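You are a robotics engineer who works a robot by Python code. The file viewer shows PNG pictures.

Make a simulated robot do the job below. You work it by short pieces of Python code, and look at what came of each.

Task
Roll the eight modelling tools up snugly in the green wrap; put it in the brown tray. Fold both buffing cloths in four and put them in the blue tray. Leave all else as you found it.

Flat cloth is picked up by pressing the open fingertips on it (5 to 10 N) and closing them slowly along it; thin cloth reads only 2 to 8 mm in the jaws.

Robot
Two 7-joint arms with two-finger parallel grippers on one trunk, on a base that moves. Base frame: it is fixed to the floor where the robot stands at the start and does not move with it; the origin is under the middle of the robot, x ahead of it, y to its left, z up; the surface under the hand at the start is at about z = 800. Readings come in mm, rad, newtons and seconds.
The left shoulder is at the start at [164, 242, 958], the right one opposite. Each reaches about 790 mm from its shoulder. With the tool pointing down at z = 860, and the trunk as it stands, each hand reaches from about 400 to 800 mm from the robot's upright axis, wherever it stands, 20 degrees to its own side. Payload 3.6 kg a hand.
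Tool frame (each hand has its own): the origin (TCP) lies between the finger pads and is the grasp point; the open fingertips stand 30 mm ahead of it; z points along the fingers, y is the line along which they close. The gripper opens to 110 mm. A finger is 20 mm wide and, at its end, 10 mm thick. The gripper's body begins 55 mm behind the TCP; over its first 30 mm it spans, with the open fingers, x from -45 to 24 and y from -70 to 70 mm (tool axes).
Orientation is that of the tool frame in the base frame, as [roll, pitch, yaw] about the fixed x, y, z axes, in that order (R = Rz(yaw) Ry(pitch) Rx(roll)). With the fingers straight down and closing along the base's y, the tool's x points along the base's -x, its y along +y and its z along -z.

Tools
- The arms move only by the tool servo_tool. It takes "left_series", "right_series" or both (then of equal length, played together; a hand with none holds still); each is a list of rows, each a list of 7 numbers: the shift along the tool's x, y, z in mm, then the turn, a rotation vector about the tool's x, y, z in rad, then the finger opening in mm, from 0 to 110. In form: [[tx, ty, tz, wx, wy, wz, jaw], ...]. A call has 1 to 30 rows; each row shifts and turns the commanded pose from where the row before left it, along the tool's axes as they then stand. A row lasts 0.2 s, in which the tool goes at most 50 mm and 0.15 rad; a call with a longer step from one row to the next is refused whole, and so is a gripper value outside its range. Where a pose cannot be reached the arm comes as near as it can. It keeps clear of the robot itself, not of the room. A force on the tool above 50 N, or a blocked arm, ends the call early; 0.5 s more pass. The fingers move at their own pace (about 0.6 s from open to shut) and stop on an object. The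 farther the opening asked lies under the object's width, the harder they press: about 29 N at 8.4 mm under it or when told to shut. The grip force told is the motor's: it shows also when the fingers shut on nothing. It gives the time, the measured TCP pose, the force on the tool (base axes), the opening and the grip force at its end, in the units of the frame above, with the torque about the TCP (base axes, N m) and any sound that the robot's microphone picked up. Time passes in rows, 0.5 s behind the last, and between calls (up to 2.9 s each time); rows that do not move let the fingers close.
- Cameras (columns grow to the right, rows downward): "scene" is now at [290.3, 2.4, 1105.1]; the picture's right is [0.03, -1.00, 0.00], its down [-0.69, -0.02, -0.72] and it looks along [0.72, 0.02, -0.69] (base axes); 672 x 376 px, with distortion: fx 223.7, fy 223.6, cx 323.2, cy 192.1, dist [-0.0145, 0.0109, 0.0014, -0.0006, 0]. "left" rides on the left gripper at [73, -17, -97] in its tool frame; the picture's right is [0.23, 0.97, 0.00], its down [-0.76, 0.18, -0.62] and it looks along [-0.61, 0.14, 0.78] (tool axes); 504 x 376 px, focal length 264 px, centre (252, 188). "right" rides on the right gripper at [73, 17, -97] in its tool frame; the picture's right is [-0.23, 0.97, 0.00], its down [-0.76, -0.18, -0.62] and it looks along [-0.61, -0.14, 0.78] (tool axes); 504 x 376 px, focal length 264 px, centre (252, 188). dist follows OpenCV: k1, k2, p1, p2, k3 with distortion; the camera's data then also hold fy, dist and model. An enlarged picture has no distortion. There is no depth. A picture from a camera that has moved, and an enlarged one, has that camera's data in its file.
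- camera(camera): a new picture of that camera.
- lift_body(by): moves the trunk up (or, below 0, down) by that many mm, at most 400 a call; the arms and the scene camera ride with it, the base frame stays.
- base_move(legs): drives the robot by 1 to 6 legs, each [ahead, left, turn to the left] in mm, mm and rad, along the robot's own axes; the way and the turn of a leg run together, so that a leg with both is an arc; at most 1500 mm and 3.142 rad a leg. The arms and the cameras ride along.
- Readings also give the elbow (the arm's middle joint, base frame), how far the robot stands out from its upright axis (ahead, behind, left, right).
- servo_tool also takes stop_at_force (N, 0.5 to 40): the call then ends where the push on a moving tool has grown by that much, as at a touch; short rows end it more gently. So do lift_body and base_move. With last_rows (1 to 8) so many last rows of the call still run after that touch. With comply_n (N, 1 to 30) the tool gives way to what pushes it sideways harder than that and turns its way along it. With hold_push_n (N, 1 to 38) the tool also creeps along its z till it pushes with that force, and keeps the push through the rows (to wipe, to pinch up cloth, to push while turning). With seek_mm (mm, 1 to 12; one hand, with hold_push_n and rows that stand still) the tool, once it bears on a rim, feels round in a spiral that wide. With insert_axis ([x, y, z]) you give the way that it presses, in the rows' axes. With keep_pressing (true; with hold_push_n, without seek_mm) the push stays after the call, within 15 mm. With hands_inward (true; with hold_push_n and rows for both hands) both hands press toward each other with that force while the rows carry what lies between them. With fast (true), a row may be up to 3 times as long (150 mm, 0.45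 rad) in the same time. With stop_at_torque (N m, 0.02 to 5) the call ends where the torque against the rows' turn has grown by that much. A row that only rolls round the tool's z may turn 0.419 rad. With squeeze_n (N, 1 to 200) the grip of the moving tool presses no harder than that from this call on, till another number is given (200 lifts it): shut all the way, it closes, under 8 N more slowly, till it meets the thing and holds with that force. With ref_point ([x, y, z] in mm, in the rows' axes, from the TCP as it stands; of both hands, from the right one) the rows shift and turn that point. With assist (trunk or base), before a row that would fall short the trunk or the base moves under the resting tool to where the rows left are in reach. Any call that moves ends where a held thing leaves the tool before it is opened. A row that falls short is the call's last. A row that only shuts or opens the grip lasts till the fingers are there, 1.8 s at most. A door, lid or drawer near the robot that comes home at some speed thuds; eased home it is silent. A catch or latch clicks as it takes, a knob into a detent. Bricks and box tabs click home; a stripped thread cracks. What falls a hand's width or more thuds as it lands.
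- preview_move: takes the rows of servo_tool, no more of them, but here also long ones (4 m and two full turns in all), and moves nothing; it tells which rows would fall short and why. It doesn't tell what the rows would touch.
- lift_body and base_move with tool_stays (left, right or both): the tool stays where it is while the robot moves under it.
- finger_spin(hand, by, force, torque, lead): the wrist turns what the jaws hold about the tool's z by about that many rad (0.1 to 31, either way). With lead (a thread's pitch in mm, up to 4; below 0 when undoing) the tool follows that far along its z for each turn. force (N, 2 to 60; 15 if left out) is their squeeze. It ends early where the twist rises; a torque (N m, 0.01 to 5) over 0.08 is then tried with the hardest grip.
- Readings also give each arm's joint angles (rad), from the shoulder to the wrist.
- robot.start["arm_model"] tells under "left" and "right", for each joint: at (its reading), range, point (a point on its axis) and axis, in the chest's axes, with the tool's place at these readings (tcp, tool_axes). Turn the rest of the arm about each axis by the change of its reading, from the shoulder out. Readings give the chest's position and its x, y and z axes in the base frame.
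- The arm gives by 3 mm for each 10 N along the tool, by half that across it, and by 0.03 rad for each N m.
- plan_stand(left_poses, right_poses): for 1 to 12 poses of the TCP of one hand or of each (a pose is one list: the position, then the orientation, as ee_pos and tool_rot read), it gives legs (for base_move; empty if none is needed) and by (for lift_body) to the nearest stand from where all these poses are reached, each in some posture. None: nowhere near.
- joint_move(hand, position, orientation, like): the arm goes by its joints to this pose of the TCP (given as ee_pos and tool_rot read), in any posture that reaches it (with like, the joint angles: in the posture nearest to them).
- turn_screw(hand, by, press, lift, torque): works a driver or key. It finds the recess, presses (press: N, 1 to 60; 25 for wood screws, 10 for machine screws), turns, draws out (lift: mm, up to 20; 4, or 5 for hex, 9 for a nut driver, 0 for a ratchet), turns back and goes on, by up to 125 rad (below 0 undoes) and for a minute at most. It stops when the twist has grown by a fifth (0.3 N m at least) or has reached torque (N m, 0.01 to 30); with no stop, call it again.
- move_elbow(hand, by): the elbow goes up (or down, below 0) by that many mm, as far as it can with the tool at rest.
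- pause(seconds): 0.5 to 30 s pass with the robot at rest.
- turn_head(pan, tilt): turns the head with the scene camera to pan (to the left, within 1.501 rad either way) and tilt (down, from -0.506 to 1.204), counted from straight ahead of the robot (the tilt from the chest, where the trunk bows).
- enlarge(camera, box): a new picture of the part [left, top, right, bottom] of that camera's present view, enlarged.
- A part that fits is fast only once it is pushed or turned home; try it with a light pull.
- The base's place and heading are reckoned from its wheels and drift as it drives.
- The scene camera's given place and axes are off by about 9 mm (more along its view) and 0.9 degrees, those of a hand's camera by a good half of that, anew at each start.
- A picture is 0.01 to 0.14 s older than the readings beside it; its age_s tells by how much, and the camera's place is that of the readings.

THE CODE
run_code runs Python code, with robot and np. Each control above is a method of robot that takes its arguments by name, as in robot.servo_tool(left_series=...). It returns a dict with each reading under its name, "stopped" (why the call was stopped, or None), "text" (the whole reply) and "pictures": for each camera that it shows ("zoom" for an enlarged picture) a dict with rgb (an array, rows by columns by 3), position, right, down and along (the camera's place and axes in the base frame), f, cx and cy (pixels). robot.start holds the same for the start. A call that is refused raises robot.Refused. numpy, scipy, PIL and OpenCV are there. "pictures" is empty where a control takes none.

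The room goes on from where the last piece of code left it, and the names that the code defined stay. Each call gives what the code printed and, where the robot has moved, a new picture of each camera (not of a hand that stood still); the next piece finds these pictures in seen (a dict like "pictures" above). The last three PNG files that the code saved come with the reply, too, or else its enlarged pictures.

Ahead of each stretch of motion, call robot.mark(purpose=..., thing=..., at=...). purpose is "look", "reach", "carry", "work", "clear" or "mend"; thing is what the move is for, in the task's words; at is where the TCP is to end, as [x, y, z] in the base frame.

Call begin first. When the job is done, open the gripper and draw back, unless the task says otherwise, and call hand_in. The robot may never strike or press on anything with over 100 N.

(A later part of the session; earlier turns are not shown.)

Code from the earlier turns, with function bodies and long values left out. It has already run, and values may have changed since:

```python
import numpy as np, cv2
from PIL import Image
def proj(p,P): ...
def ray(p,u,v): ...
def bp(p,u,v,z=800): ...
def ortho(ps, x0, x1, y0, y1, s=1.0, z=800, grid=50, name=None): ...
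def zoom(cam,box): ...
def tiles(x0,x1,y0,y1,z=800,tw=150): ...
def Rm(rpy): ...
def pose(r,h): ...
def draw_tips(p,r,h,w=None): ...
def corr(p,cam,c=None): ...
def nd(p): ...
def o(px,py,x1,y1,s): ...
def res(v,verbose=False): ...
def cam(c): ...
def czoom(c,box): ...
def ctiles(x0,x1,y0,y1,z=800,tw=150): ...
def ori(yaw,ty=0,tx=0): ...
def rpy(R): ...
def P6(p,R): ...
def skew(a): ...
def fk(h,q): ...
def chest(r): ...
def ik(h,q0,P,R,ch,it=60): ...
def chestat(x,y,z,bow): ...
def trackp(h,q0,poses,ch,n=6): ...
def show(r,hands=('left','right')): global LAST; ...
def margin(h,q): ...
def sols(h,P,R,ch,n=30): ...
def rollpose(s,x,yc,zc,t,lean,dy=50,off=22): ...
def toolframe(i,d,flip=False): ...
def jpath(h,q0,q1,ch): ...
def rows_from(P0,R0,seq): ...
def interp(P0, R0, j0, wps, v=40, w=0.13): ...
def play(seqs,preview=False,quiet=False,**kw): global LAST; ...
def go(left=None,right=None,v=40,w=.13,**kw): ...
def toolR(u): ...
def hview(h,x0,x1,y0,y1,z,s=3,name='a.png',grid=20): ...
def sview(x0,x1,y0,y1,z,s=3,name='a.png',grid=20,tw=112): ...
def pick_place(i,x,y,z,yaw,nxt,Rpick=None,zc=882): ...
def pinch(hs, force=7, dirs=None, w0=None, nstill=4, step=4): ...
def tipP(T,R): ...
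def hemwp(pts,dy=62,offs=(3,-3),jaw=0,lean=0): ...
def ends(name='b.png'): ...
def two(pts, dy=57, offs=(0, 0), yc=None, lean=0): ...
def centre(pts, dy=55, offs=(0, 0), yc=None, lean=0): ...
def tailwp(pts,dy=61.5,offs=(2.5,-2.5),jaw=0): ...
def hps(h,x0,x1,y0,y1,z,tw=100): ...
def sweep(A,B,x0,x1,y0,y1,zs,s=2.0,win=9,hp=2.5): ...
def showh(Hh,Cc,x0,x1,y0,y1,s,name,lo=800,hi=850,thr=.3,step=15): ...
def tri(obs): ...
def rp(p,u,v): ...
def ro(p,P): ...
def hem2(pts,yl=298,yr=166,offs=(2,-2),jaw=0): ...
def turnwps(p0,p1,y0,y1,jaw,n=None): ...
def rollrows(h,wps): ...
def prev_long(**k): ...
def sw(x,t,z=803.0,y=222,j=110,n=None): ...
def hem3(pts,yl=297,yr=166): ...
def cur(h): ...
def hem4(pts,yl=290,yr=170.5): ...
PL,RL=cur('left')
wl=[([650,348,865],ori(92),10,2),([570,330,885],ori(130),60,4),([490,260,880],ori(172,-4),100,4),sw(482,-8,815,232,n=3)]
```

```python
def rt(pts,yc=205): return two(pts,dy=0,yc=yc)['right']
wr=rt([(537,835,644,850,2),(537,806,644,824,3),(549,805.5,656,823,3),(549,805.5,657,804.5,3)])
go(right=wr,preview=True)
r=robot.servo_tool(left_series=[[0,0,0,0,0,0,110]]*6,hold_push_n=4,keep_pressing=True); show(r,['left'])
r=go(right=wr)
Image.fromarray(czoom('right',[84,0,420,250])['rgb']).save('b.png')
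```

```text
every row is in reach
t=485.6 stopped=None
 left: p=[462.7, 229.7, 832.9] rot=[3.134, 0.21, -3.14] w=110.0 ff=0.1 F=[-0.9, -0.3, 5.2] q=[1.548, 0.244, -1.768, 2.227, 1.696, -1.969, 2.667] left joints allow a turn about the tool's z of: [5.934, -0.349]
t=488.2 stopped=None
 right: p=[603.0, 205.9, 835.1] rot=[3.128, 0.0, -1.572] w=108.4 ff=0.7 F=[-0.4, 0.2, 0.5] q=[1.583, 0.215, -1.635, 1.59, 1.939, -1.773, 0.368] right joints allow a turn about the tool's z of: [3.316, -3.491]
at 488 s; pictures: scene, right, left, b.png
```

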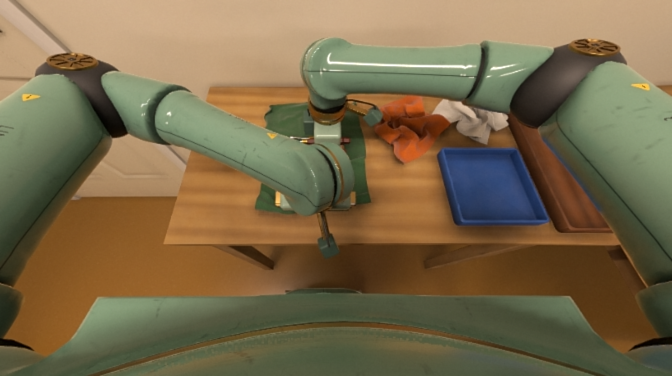

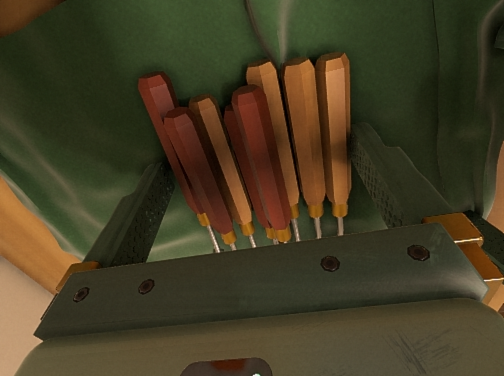

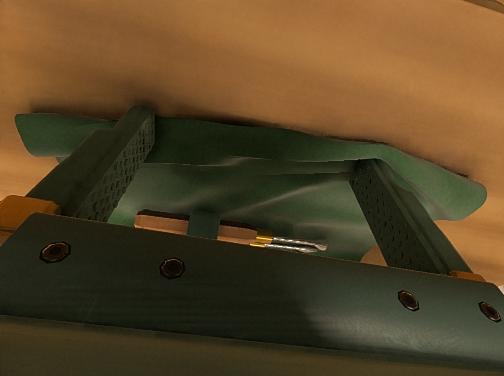

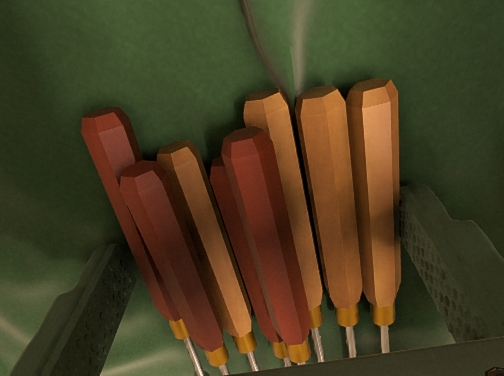

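```python
robot.mark(purpose='work',thing='modelling tools',at=[622,205,835])
r=go(right=[([622,205,834.8],ori(-90,0.5),66,11),(None,None,66,2)],squeeze_n=8)
Image.fromarray(czoom('right',[84,0,420,250])['rgb']).save('b.png')
```

```text
t=490.9 stopped=None
 right: p=[622.1, 203.9, 834.7] rot=[3.134, 0.0, -1.572] w=86.2 ff=6.8 F=[-0.3, -0.1, -0.8] q=[1.58, 0.202, -1.62, 1.515, 1.937, -1.775, 0.305] right joints allow a turn about the tool's z of: [3.316, -3.491]
at 491 s; pictures: scene, right, b.png
```

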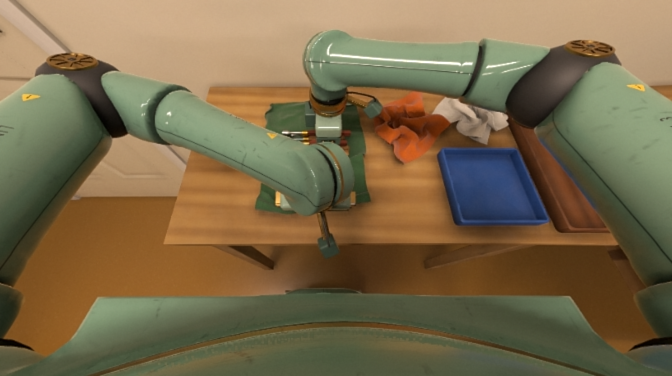

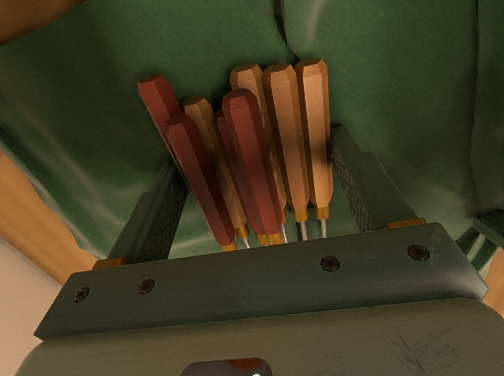

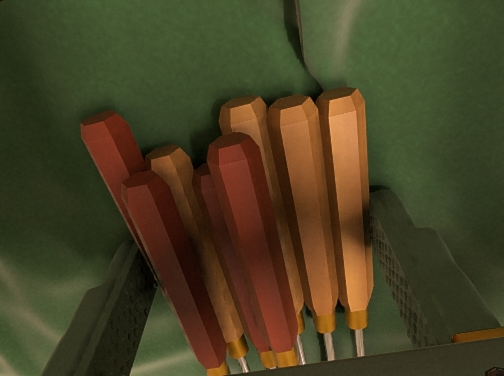

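```python
r=go(right=[(None,None,66,2)]+rt([(579,812,665,804.8,3,66),(581,821,665,805.5,4,66)])+[(None,None,66,3)],squeeze_n=2)
Image.fromarray(czoom('right',[84,0,420,250])['rgb']).save('b.png')
```

```text
t=495.5 stopped=None
 right: p=[628.7, 204.9, 842.0] rot=[2.957, 0.005, -1.571] w=86.8 ff=4.2 F=[-0.1, 0.3, -1.2] q=[1.585, 0.15, -1.592, 1.321, 2.164, -1.871, 0.194] right joints allow a turn about the tool's z of: [3.316, -3.665]
at 496 s; pictures: scene, right, b.png
```

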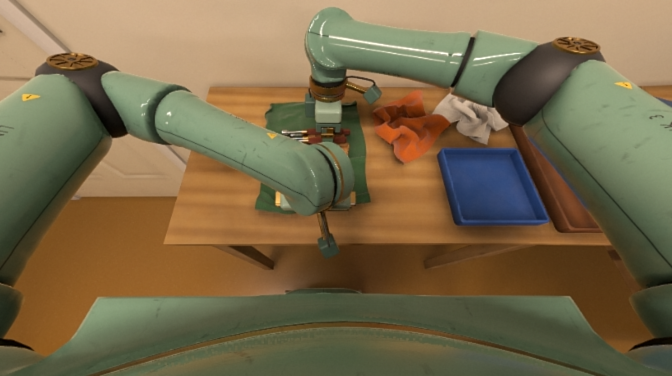

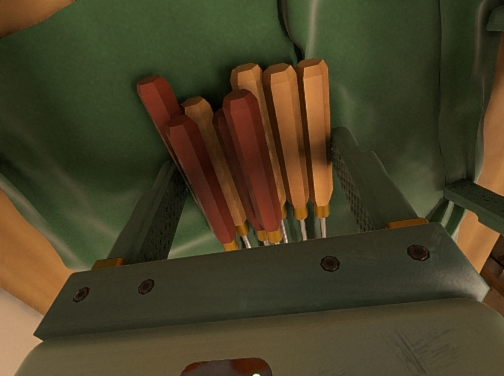

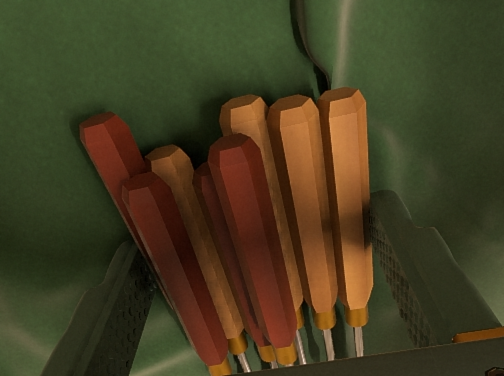

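```python
r=go(right=rt([(579,805.5,665,805.5,3,66)]),quiet=True)
r=go(right=rt([(577,804.8,683,804.8,3,106),(580,804.8,686,804.8,1,106),(592,820,698,820,6,106),(604,820.5,710,820.5,3,106)]),squeeze_n=200)
Image.fromarray(czoom('right',[120,0,456,250])['rgb']).save('b.png')
```

```text
t=501.7 stopped=None
 right: p=[657.2, 205.1, 850.3] rot=[3.14, 0.0, -1.571] w=106.0 ff=0.1 F=[-0.6, 0.3, 0.3] q=[1.604, 0.159, -1.587, 1.361, 1.976, -1.803, 0.202] right joints allow a turn about the tool's z of: [3.316, -3.316]
at 502 s; pictures: scene, right, b.png
```

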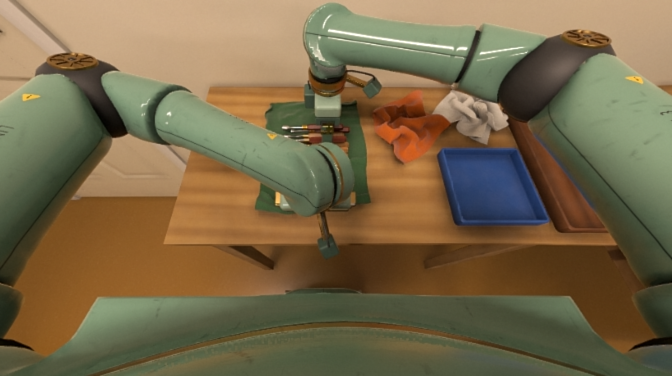

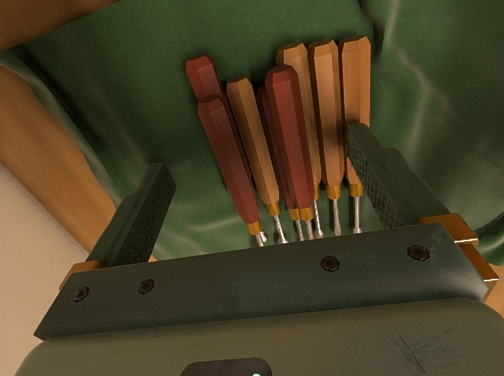

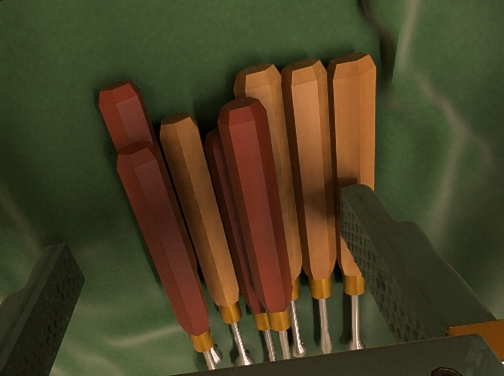

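```python
print(cur('left'), cur('right'))
```

```text
(array([462.5, 229.8, 832.9]), array([[-0.978, -0.003,  0.209],
       [-0.002,  1.   ,  0.008],
       [-0.209,  0.007, -0.978]])) (array([657.2, 205.1, 850.3]), array([[-0.   , -1.   , -0.002],
       [-1.   ,  0.   ,  0.   ],
       [-0.   ,  0.002, -1.   ]]))
at 502 s; pictures: none, as the robot has not moved
```

```python
ps=cam('scene'); Image.fromarray(ps['rgb']).resize((1344,752),Image.LANCZOS).save('a.png')
pr=cam('right'); pl=cam('left')
Image.fromarray(np.hstack([pl['rgb'],pr['rgb']])).resize((2016,752),Image.LANCZOS).save('b.png')
hview('right',540,800,100,380,812,s=4,name='c.png')
```

```text
at 502 s; pictures: a.png, c.png
```

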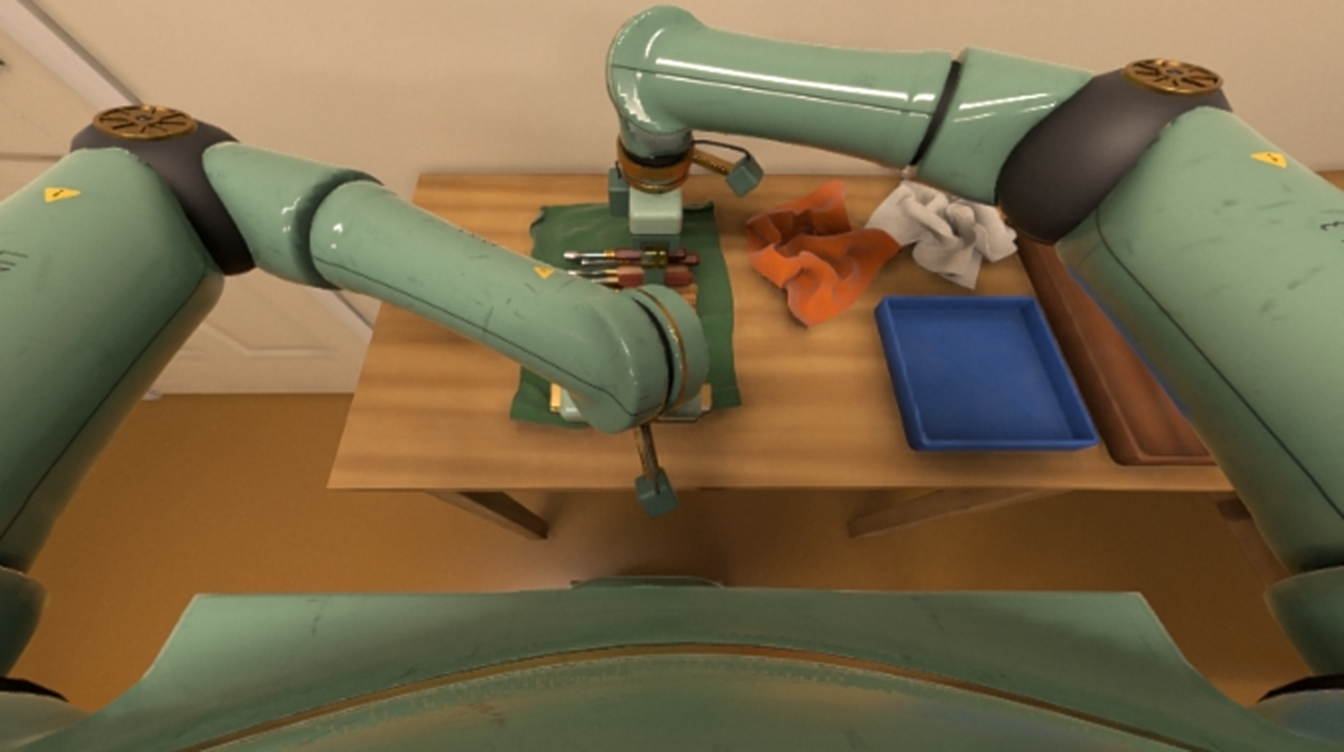

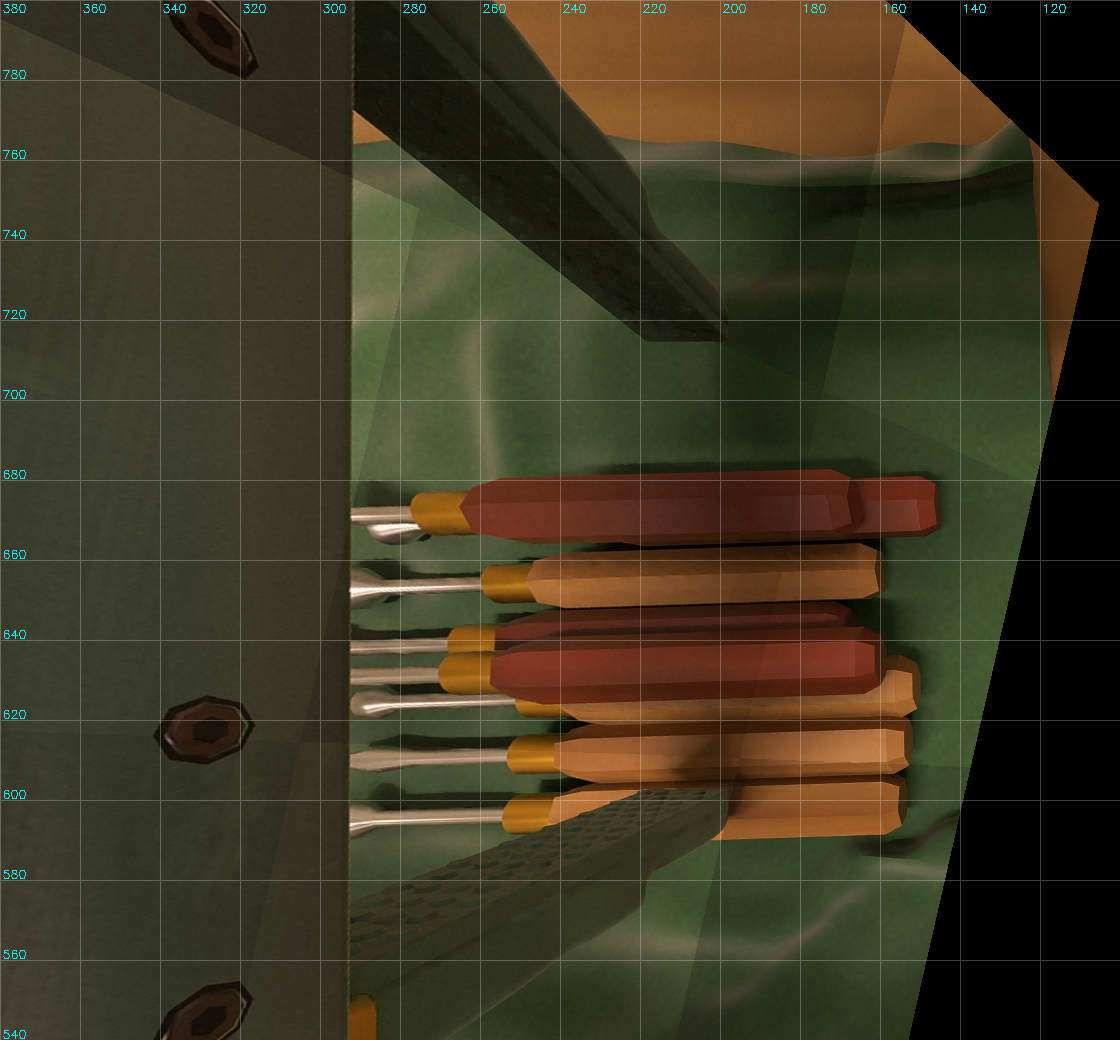

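```python
Image.fromarray(pr['rgb']).resize((1008,752),Image.LANCZOS).save('a.png')
Image.fromarray(pl['rgb']).resize((1008,752),Image.LANCZOS).save('b.png')
uv=proj(pr,[[640,160,812]]); print(uv)
z=czoom('right',[130,90,370,270]); Image.fromarray(z['rgb']).resize((1008,752),Image.LANCZOS).save('c.png')
```

```text
[[269.709  71.518]]
at 502 s; pictures: a.png, b.png, c.png
```

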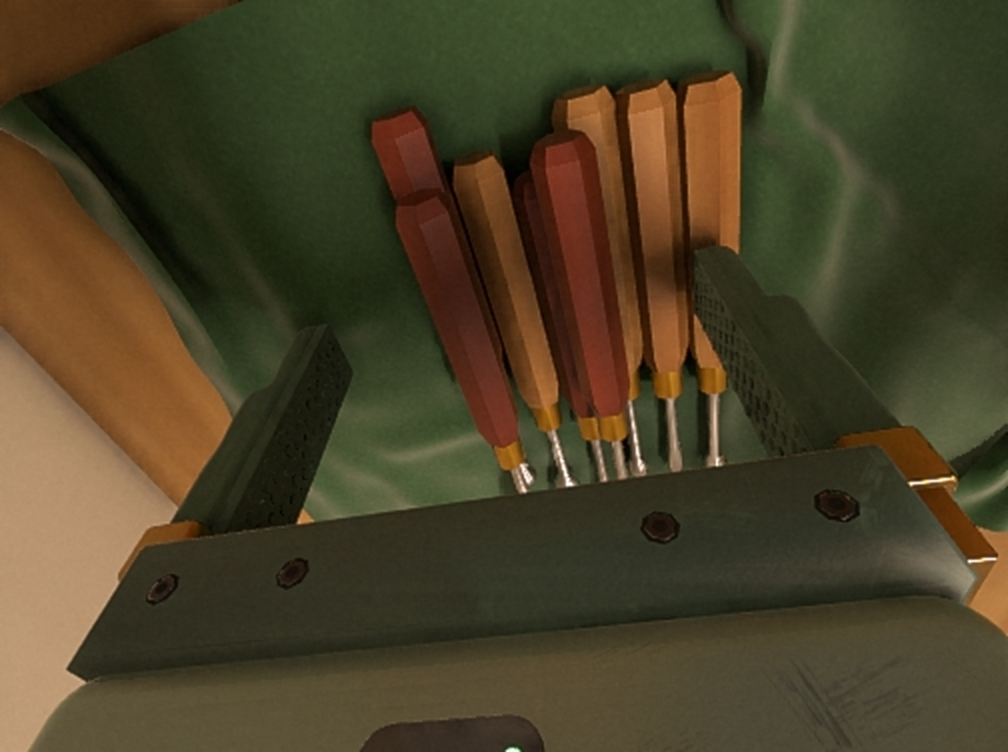

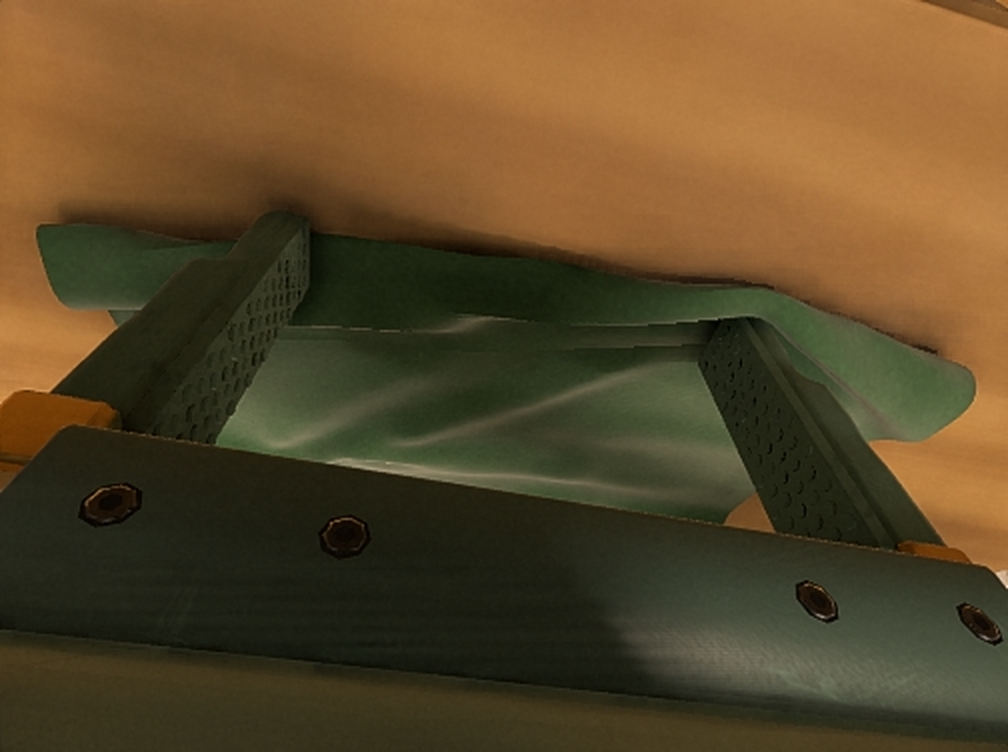

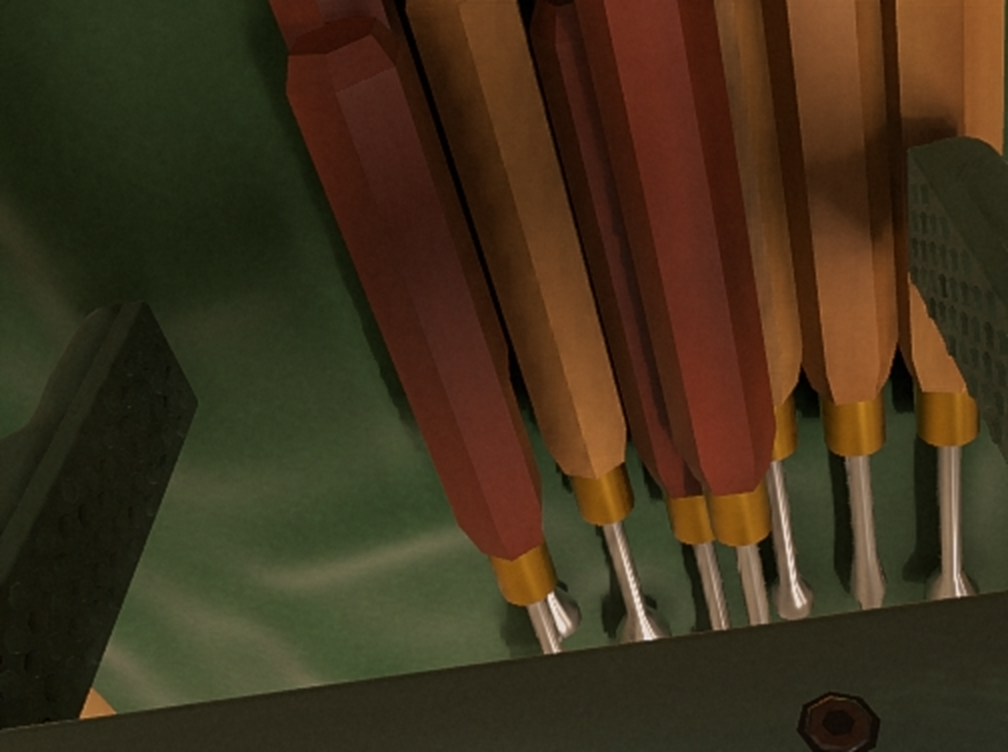

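```python
a=hview('right',575,700,135,290,810,s=6,name='a.png',grid=10)
b=hview('right',575,700,135,290,823,s=6,name='b.png',grid=10)
sview(380,830,80,400,802,s=2.2,name='c.png',grid=20)
print(pr['position'])
```

```text
[639.833 122.553 952.122]
at 502 s; pictures: a.png, b.png, c.png
```

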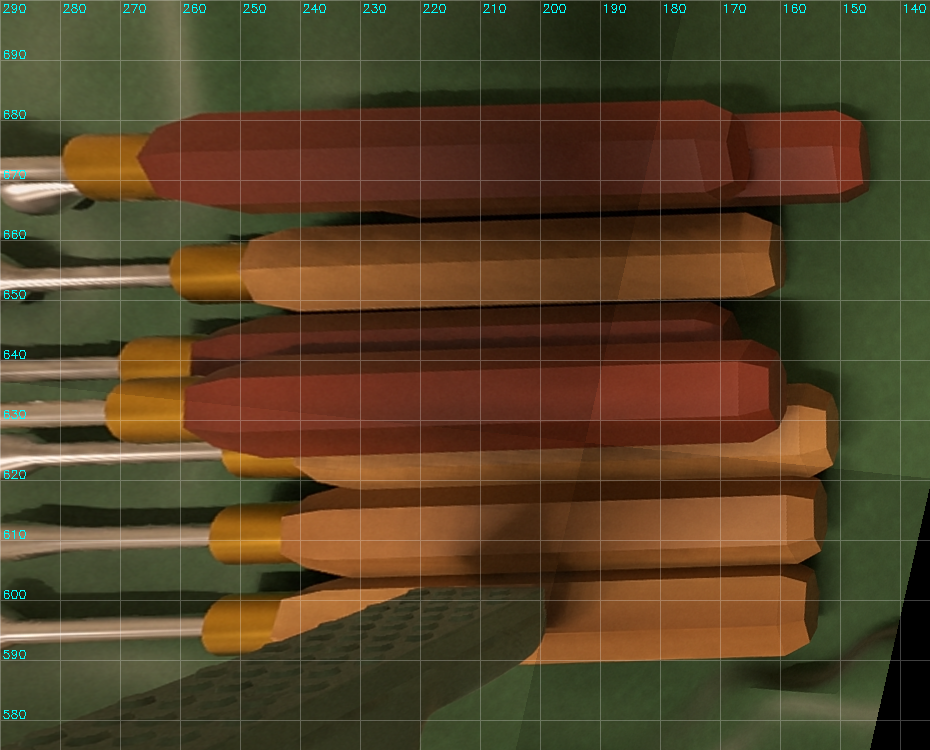

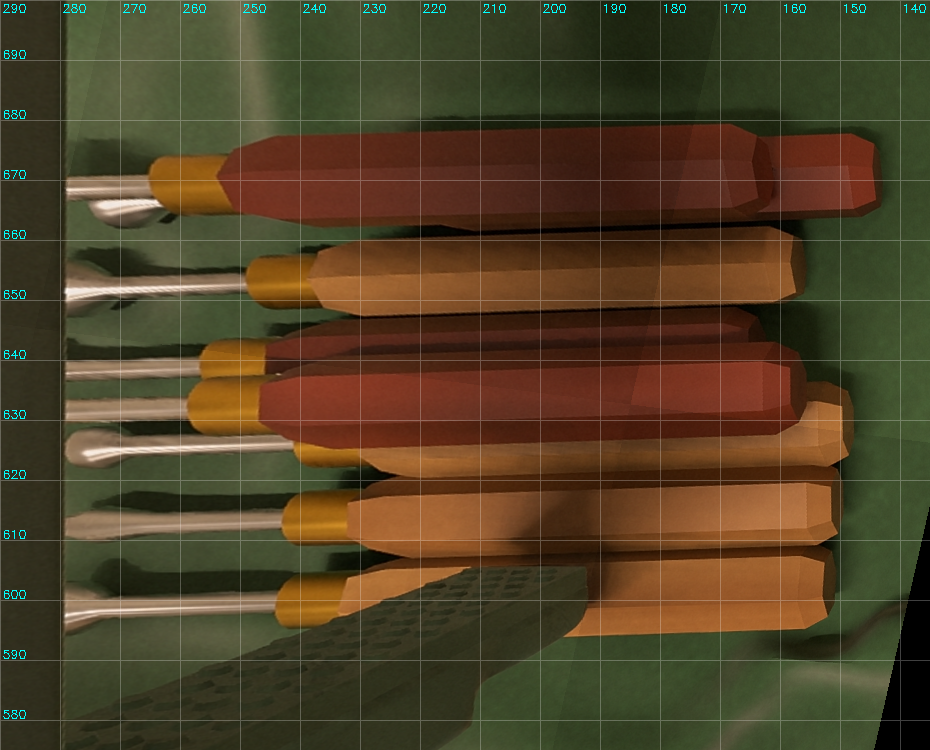

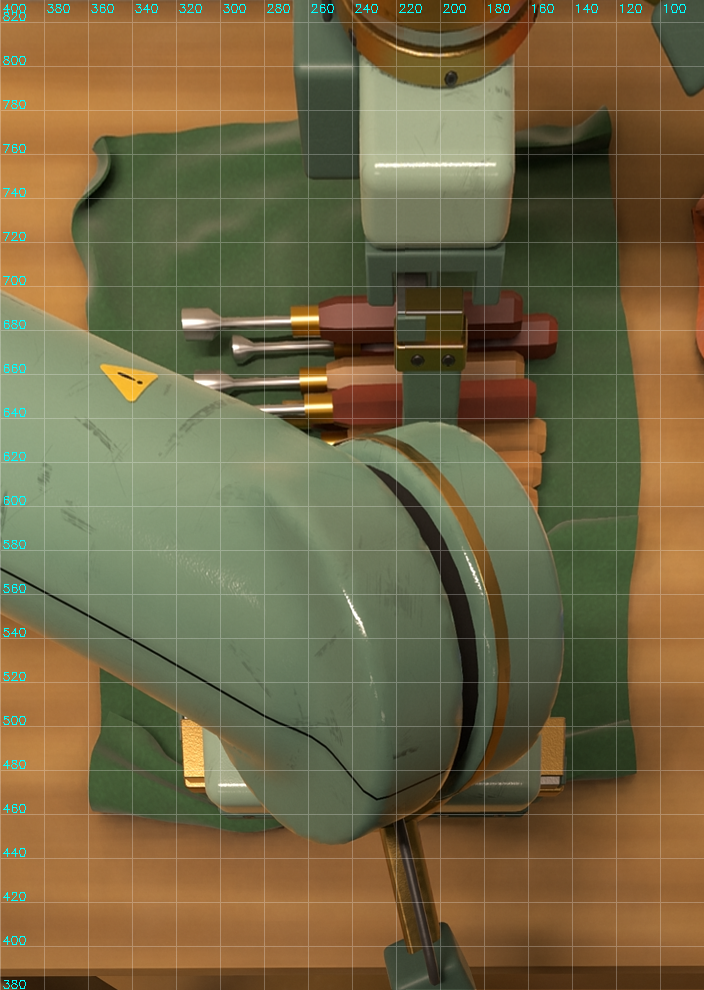

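```python
robot.mark(purpose='work',thing='modelling tools',at=[641,205,850])
R=ori(-91.5)
r=go(right=[([653.5,205,850.3],R,57,4),([641.5,205,850.3],R,31,7),([641.5,205,850.3],R,31,2)],squeeze_n=10)
a=hview('right',575,700,135,290,823,s=6,name='a.png',grid=10)
```

```text
t=504.8 stopped=None
 right: p=[642.4, 205.8, 849.6] rot=[-3.138, -0.005, -1.595] w=61.4 ff=0.0 F=[-0.2, 0.2, 0.6] q=[1.611, 0.176, -1.606, 1.436, 1.97, -1.798, 0.283] right joints allow a turn about the tool's z of: [3.316, -3.491]
at 506 s; pictures: scene, right, a.png
```

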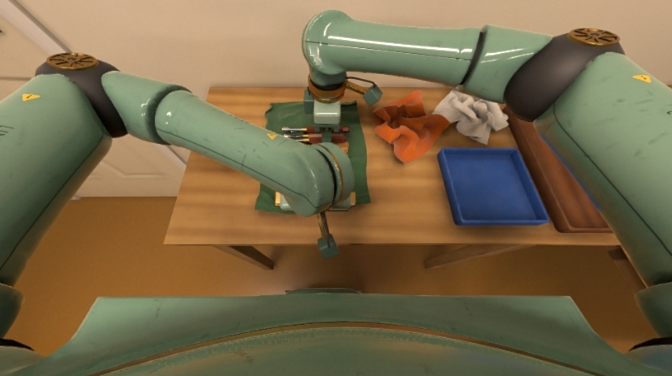

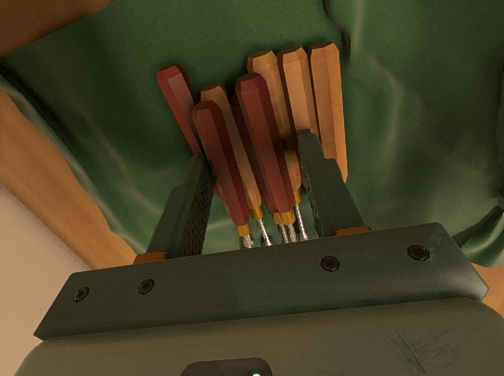

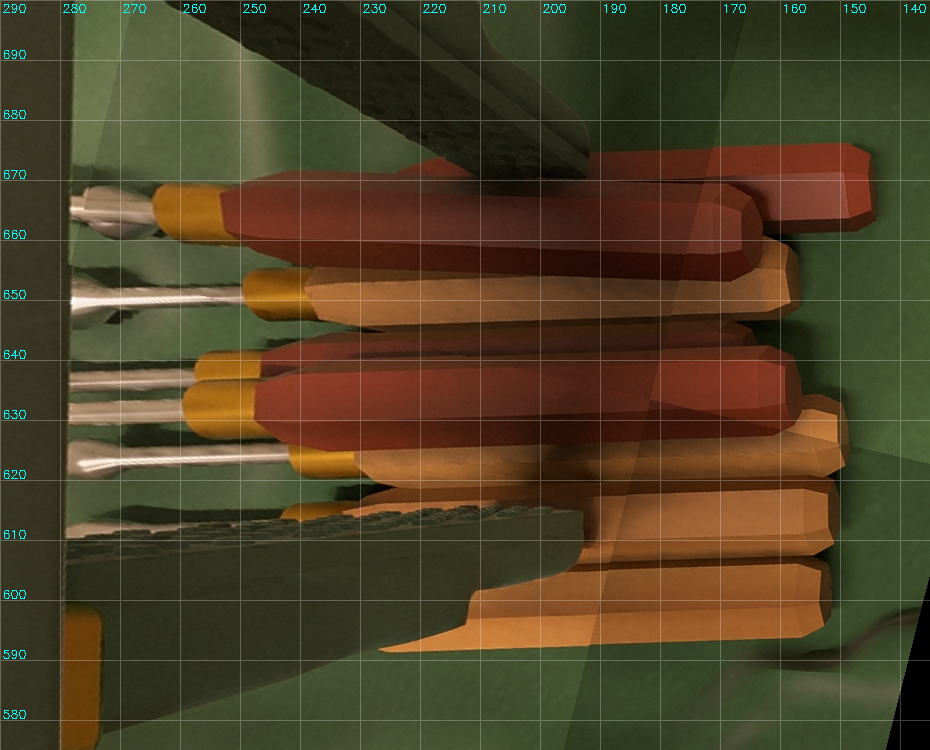

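```python
r=robot.pause(seconds=0.5); show(r,['right'])
a=hview('right',575,700,135,290,823,s=6,name='a.png',grid=10)
```

```text
t=507.4 stopped=None
 right: p=[642.3, 206.0, 849.8] rot=[-3.142, -0.004, -1.595] w=30.6 ff=0.1 F=[-0.5, 0.4, 0.6] q=[1.611, 0.176, -1.606, 1.435, 1.974, -1.798, 0.281]
at 507 s; pictures: scene, right, a.png
```

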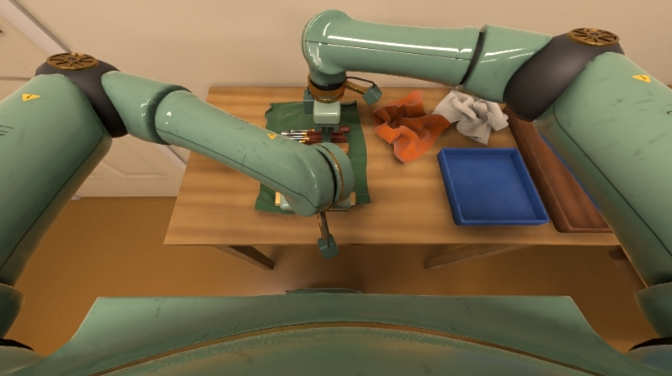

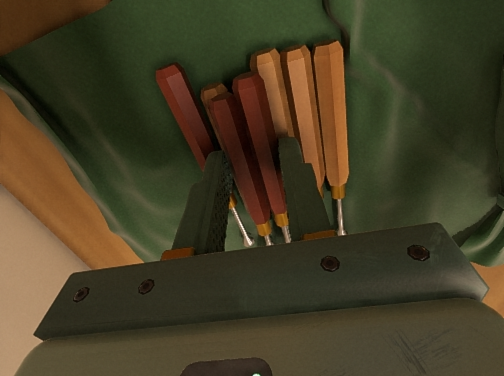

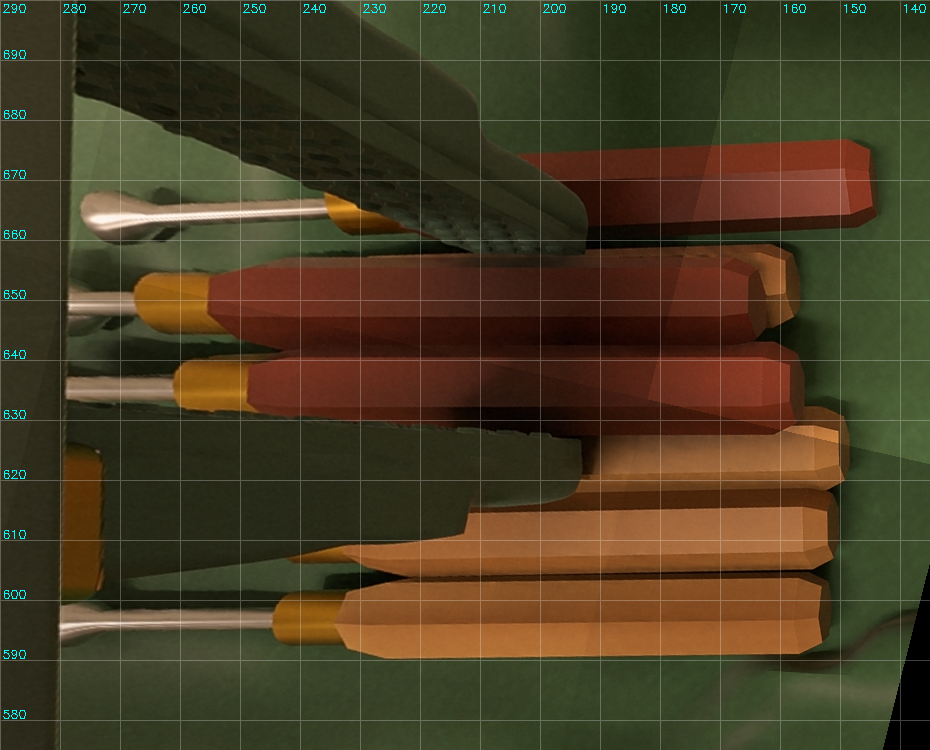

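```python
a=hview('right',575,700,135,290,810,s=6,name='a.png',grid=10)
z=czoom('right',[140,20,370,192]); Image.fromarray(z['rgb']).resize((1008,752),Image.LANCZOS).save('b.png')
```

```text
at 507 s; pictures: a.png, b.png
```

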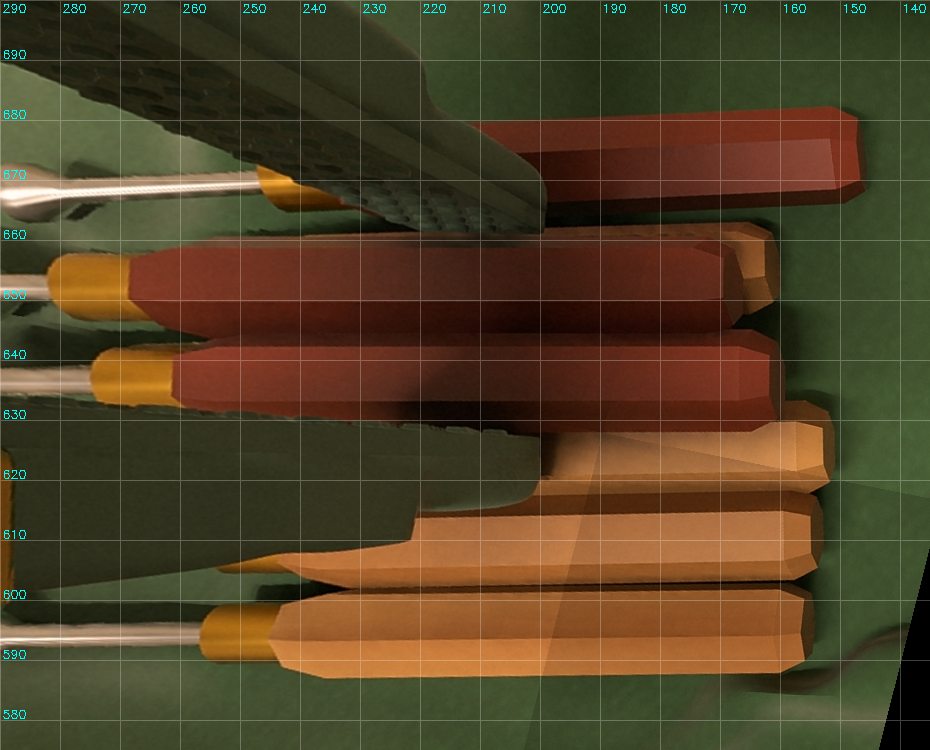

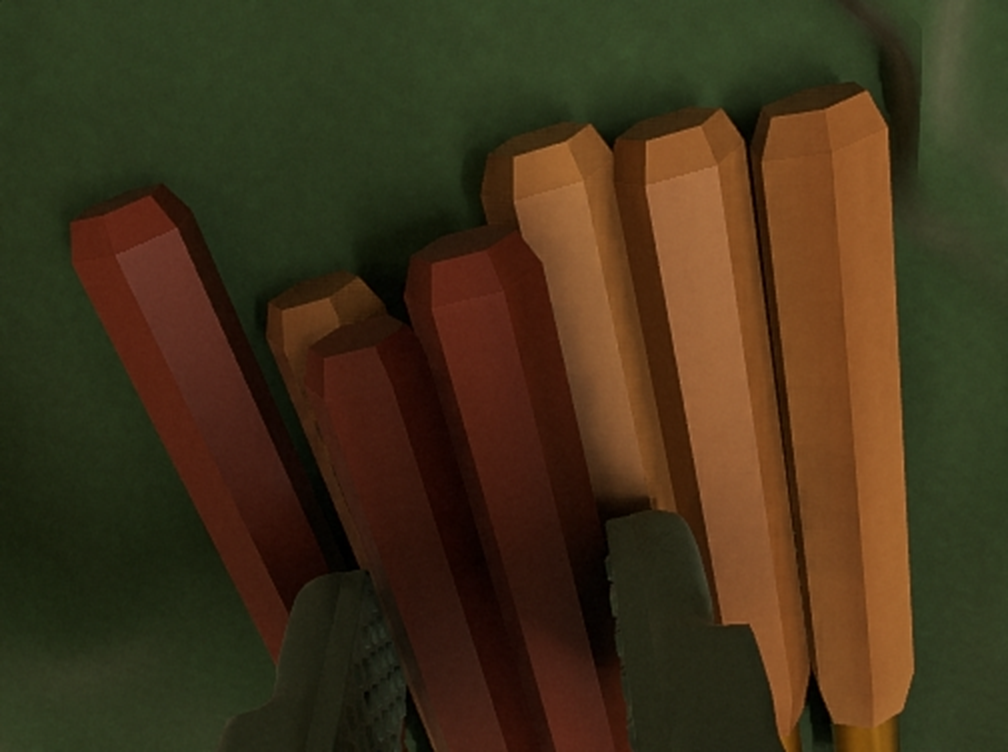

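```python
R=ori(-89)
robot.mark(purpose='work',thing='modelling tools',at=[639.5,206,850])
r=go(right=[([639.5,206,849.8],R,31,2),([639.5,206,850],R,38,2)],squeeze_n=200,quiet=True)
robot.mark(purpose='reach',thing='modelling tool',at=[674,156,834.5])
R=ori(-88)
r=go(right=[([639.5,204,866],R,38,2),([672,150,866],R,28,2),([674,147,850],R,25,1),([674,147,835],R,25,2),([674,155.5,834.5],R,25,2)])
a=hview('right',575,700,115,260,810,s=6,name='a.png',grid=10)
```

```text
t=510.8 stopped=None
 right: p=[673.4, 155.3, 834.7] rot=[-3.142, 0.002, -1.536] w=25.2 ff=0.1 F=[-0.5, 0.0, 0.9] q=[1.562, 0.278, -1.564, 1.388, 1.93, -1.785, 0.065] right joints allow a turn about the tool's z of: [3.491, -3.142]
at 511 s; pictures: scene, right, a.png
```

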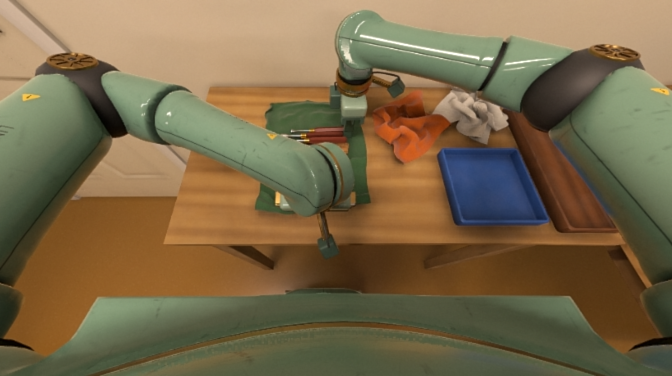

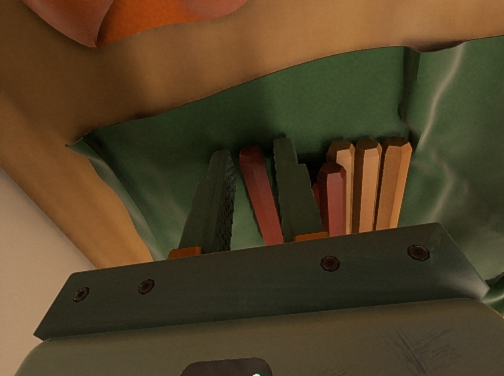

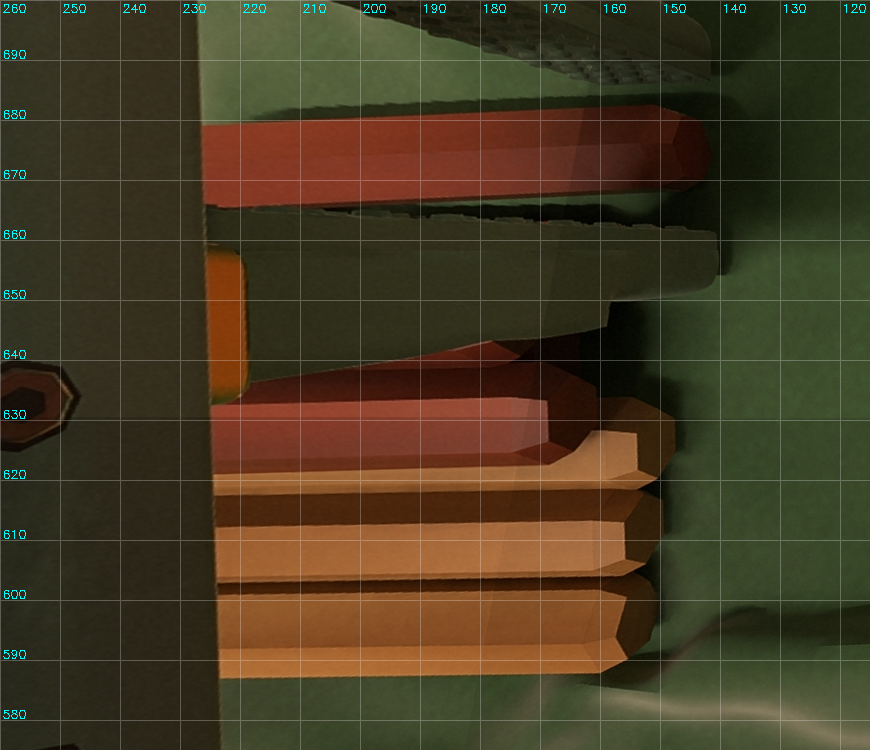

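```python
R=ori(-88)
r=go(right=[([674.5,155.5,834.6],R,12,2),([674.5,155.5,834.6],R,0,3)])
robot.mark(purpose='carry',thing='modelling tool',at=[618,147,849])
R2=ori(-89)
r=go(right=[([676,152,852],R,0,2),([672,148,872],R,0,2),([640,146.5,874],R2,0,2),([618,146.5,868],R2,0,2)])
z=czoom('right',[140,90,400,285]); Image.fromarray(z['rgb']).resize((1008,752),Image.LANCZOS).save('b.png')
z=czoom('scene',[275,100,385,170]); Image.fromarray(z['rgb']).save('a.png')
```

```text
t=511.9 stopped=None
 right: p=[674.6, 155.0, 834.7] rot=[-3.142, 0.002, -1.536] w=15.4 ff=27.5 F=[-0.4, 0.0, 0.5] q=[1.564, 0.276, -1.564, 1.381, 1.932, -1.785, 0.061] right joints allow a turn about the tool's z of: [3.491, -3.142]
t=513.9 stopped=None
 right: p=[617.8, 146.7, 868.2] rot=[-3.14, -0.003, -1.551] w=15.4 ff=27.6 F=[-0.6, 0.0, 0.5] q=[1.644, 0.389, -1.604, 1.703, 2.005, -1.822, 0.3] right joints allow a turn about the tool's z of: [3.316, -3.665]
at 514 s; pictures: scene, right, b.png, a.png
```

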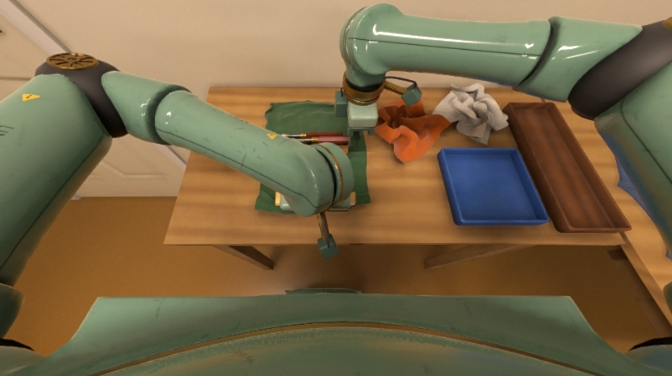

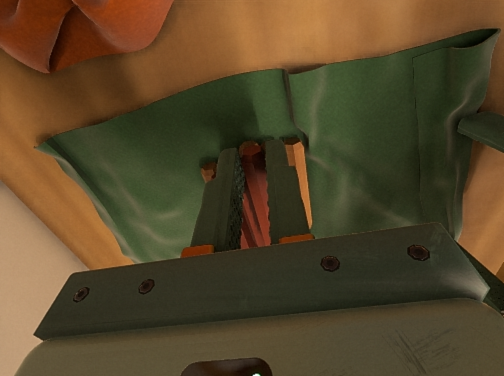

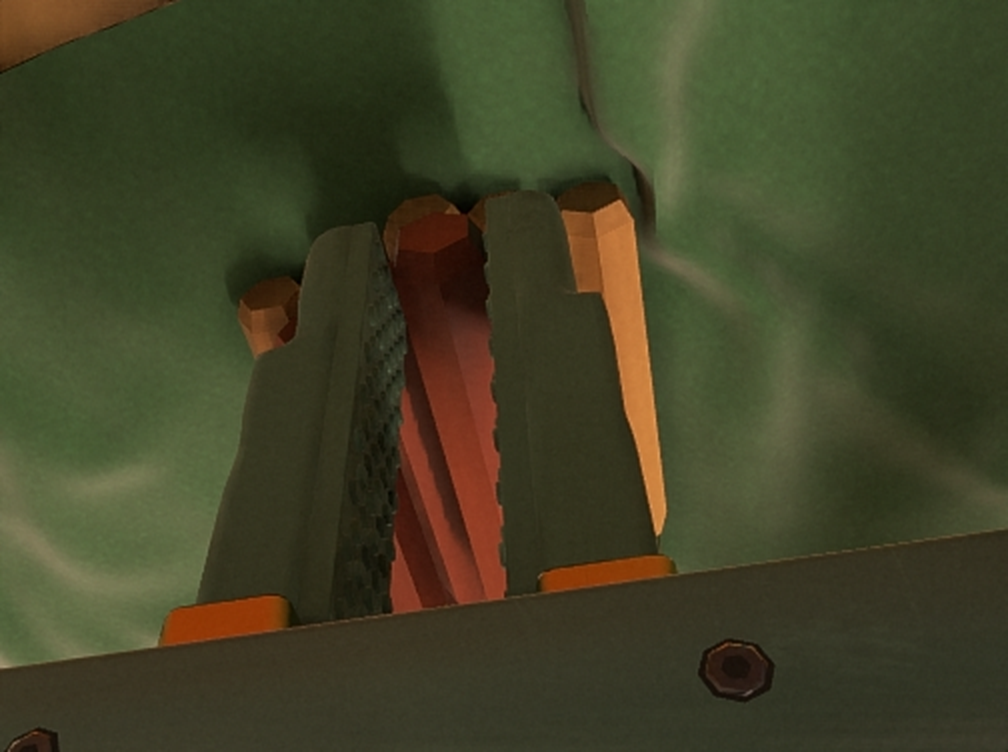

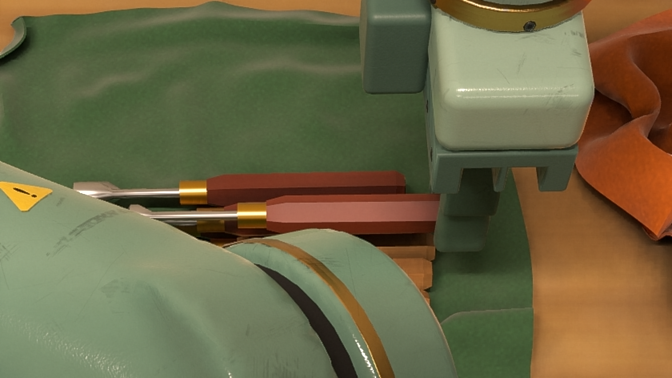

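```python
R=ori(-89)
r=go(right=[([617.3,146.5,856],R,0,2),([617.5,146.5,849],R,0,3)],stop_at_force=4)
P=cur('right')[0]
robot.mark(purpose='clear',thing='modelling tool',at=[616,123,849])
r=go(right=[(P,R,21,2),(P,R,21,1),([617,124,P[2]+1],R,22,2),([599,123,838],R,29,2)])
a=hview('right',575,700,115,215,810,s=6,name='a.png',grid=10)
z=czoom('scene',[275,100,385,170]); Image.fromarray(z['rgb']).save('b.png')
```

```text
t=515.4 stopped=None
 right: p=[618.0, 147.0, 849.8] rot=[-3.14, 0.0, -1.558] w=15.4 ff=27.7 F=[-0.8, 0.1, 1.7] q=[1.606, 0.386, -1.611, 1.686, 1.955, -1.794, 0.286] right joints allow a turn about the tool's z of: [3.316, -3.491]
t=517.3 stopped=None
 right: p=[598.8, 123.2, 837.8] rot=[-3.138, 0.001, -1.552] w=28.8 ff=0.0 F=[-0.7, 0.3, 0.5] q=[1.578, 0.476, -1.625, 1.803, 1.908, -1.77, 0.3] right joints allow a turn about the tool's z of: [2.793, -3.491]
at 517 s; pictures: scene, right, a.png, b.png
```

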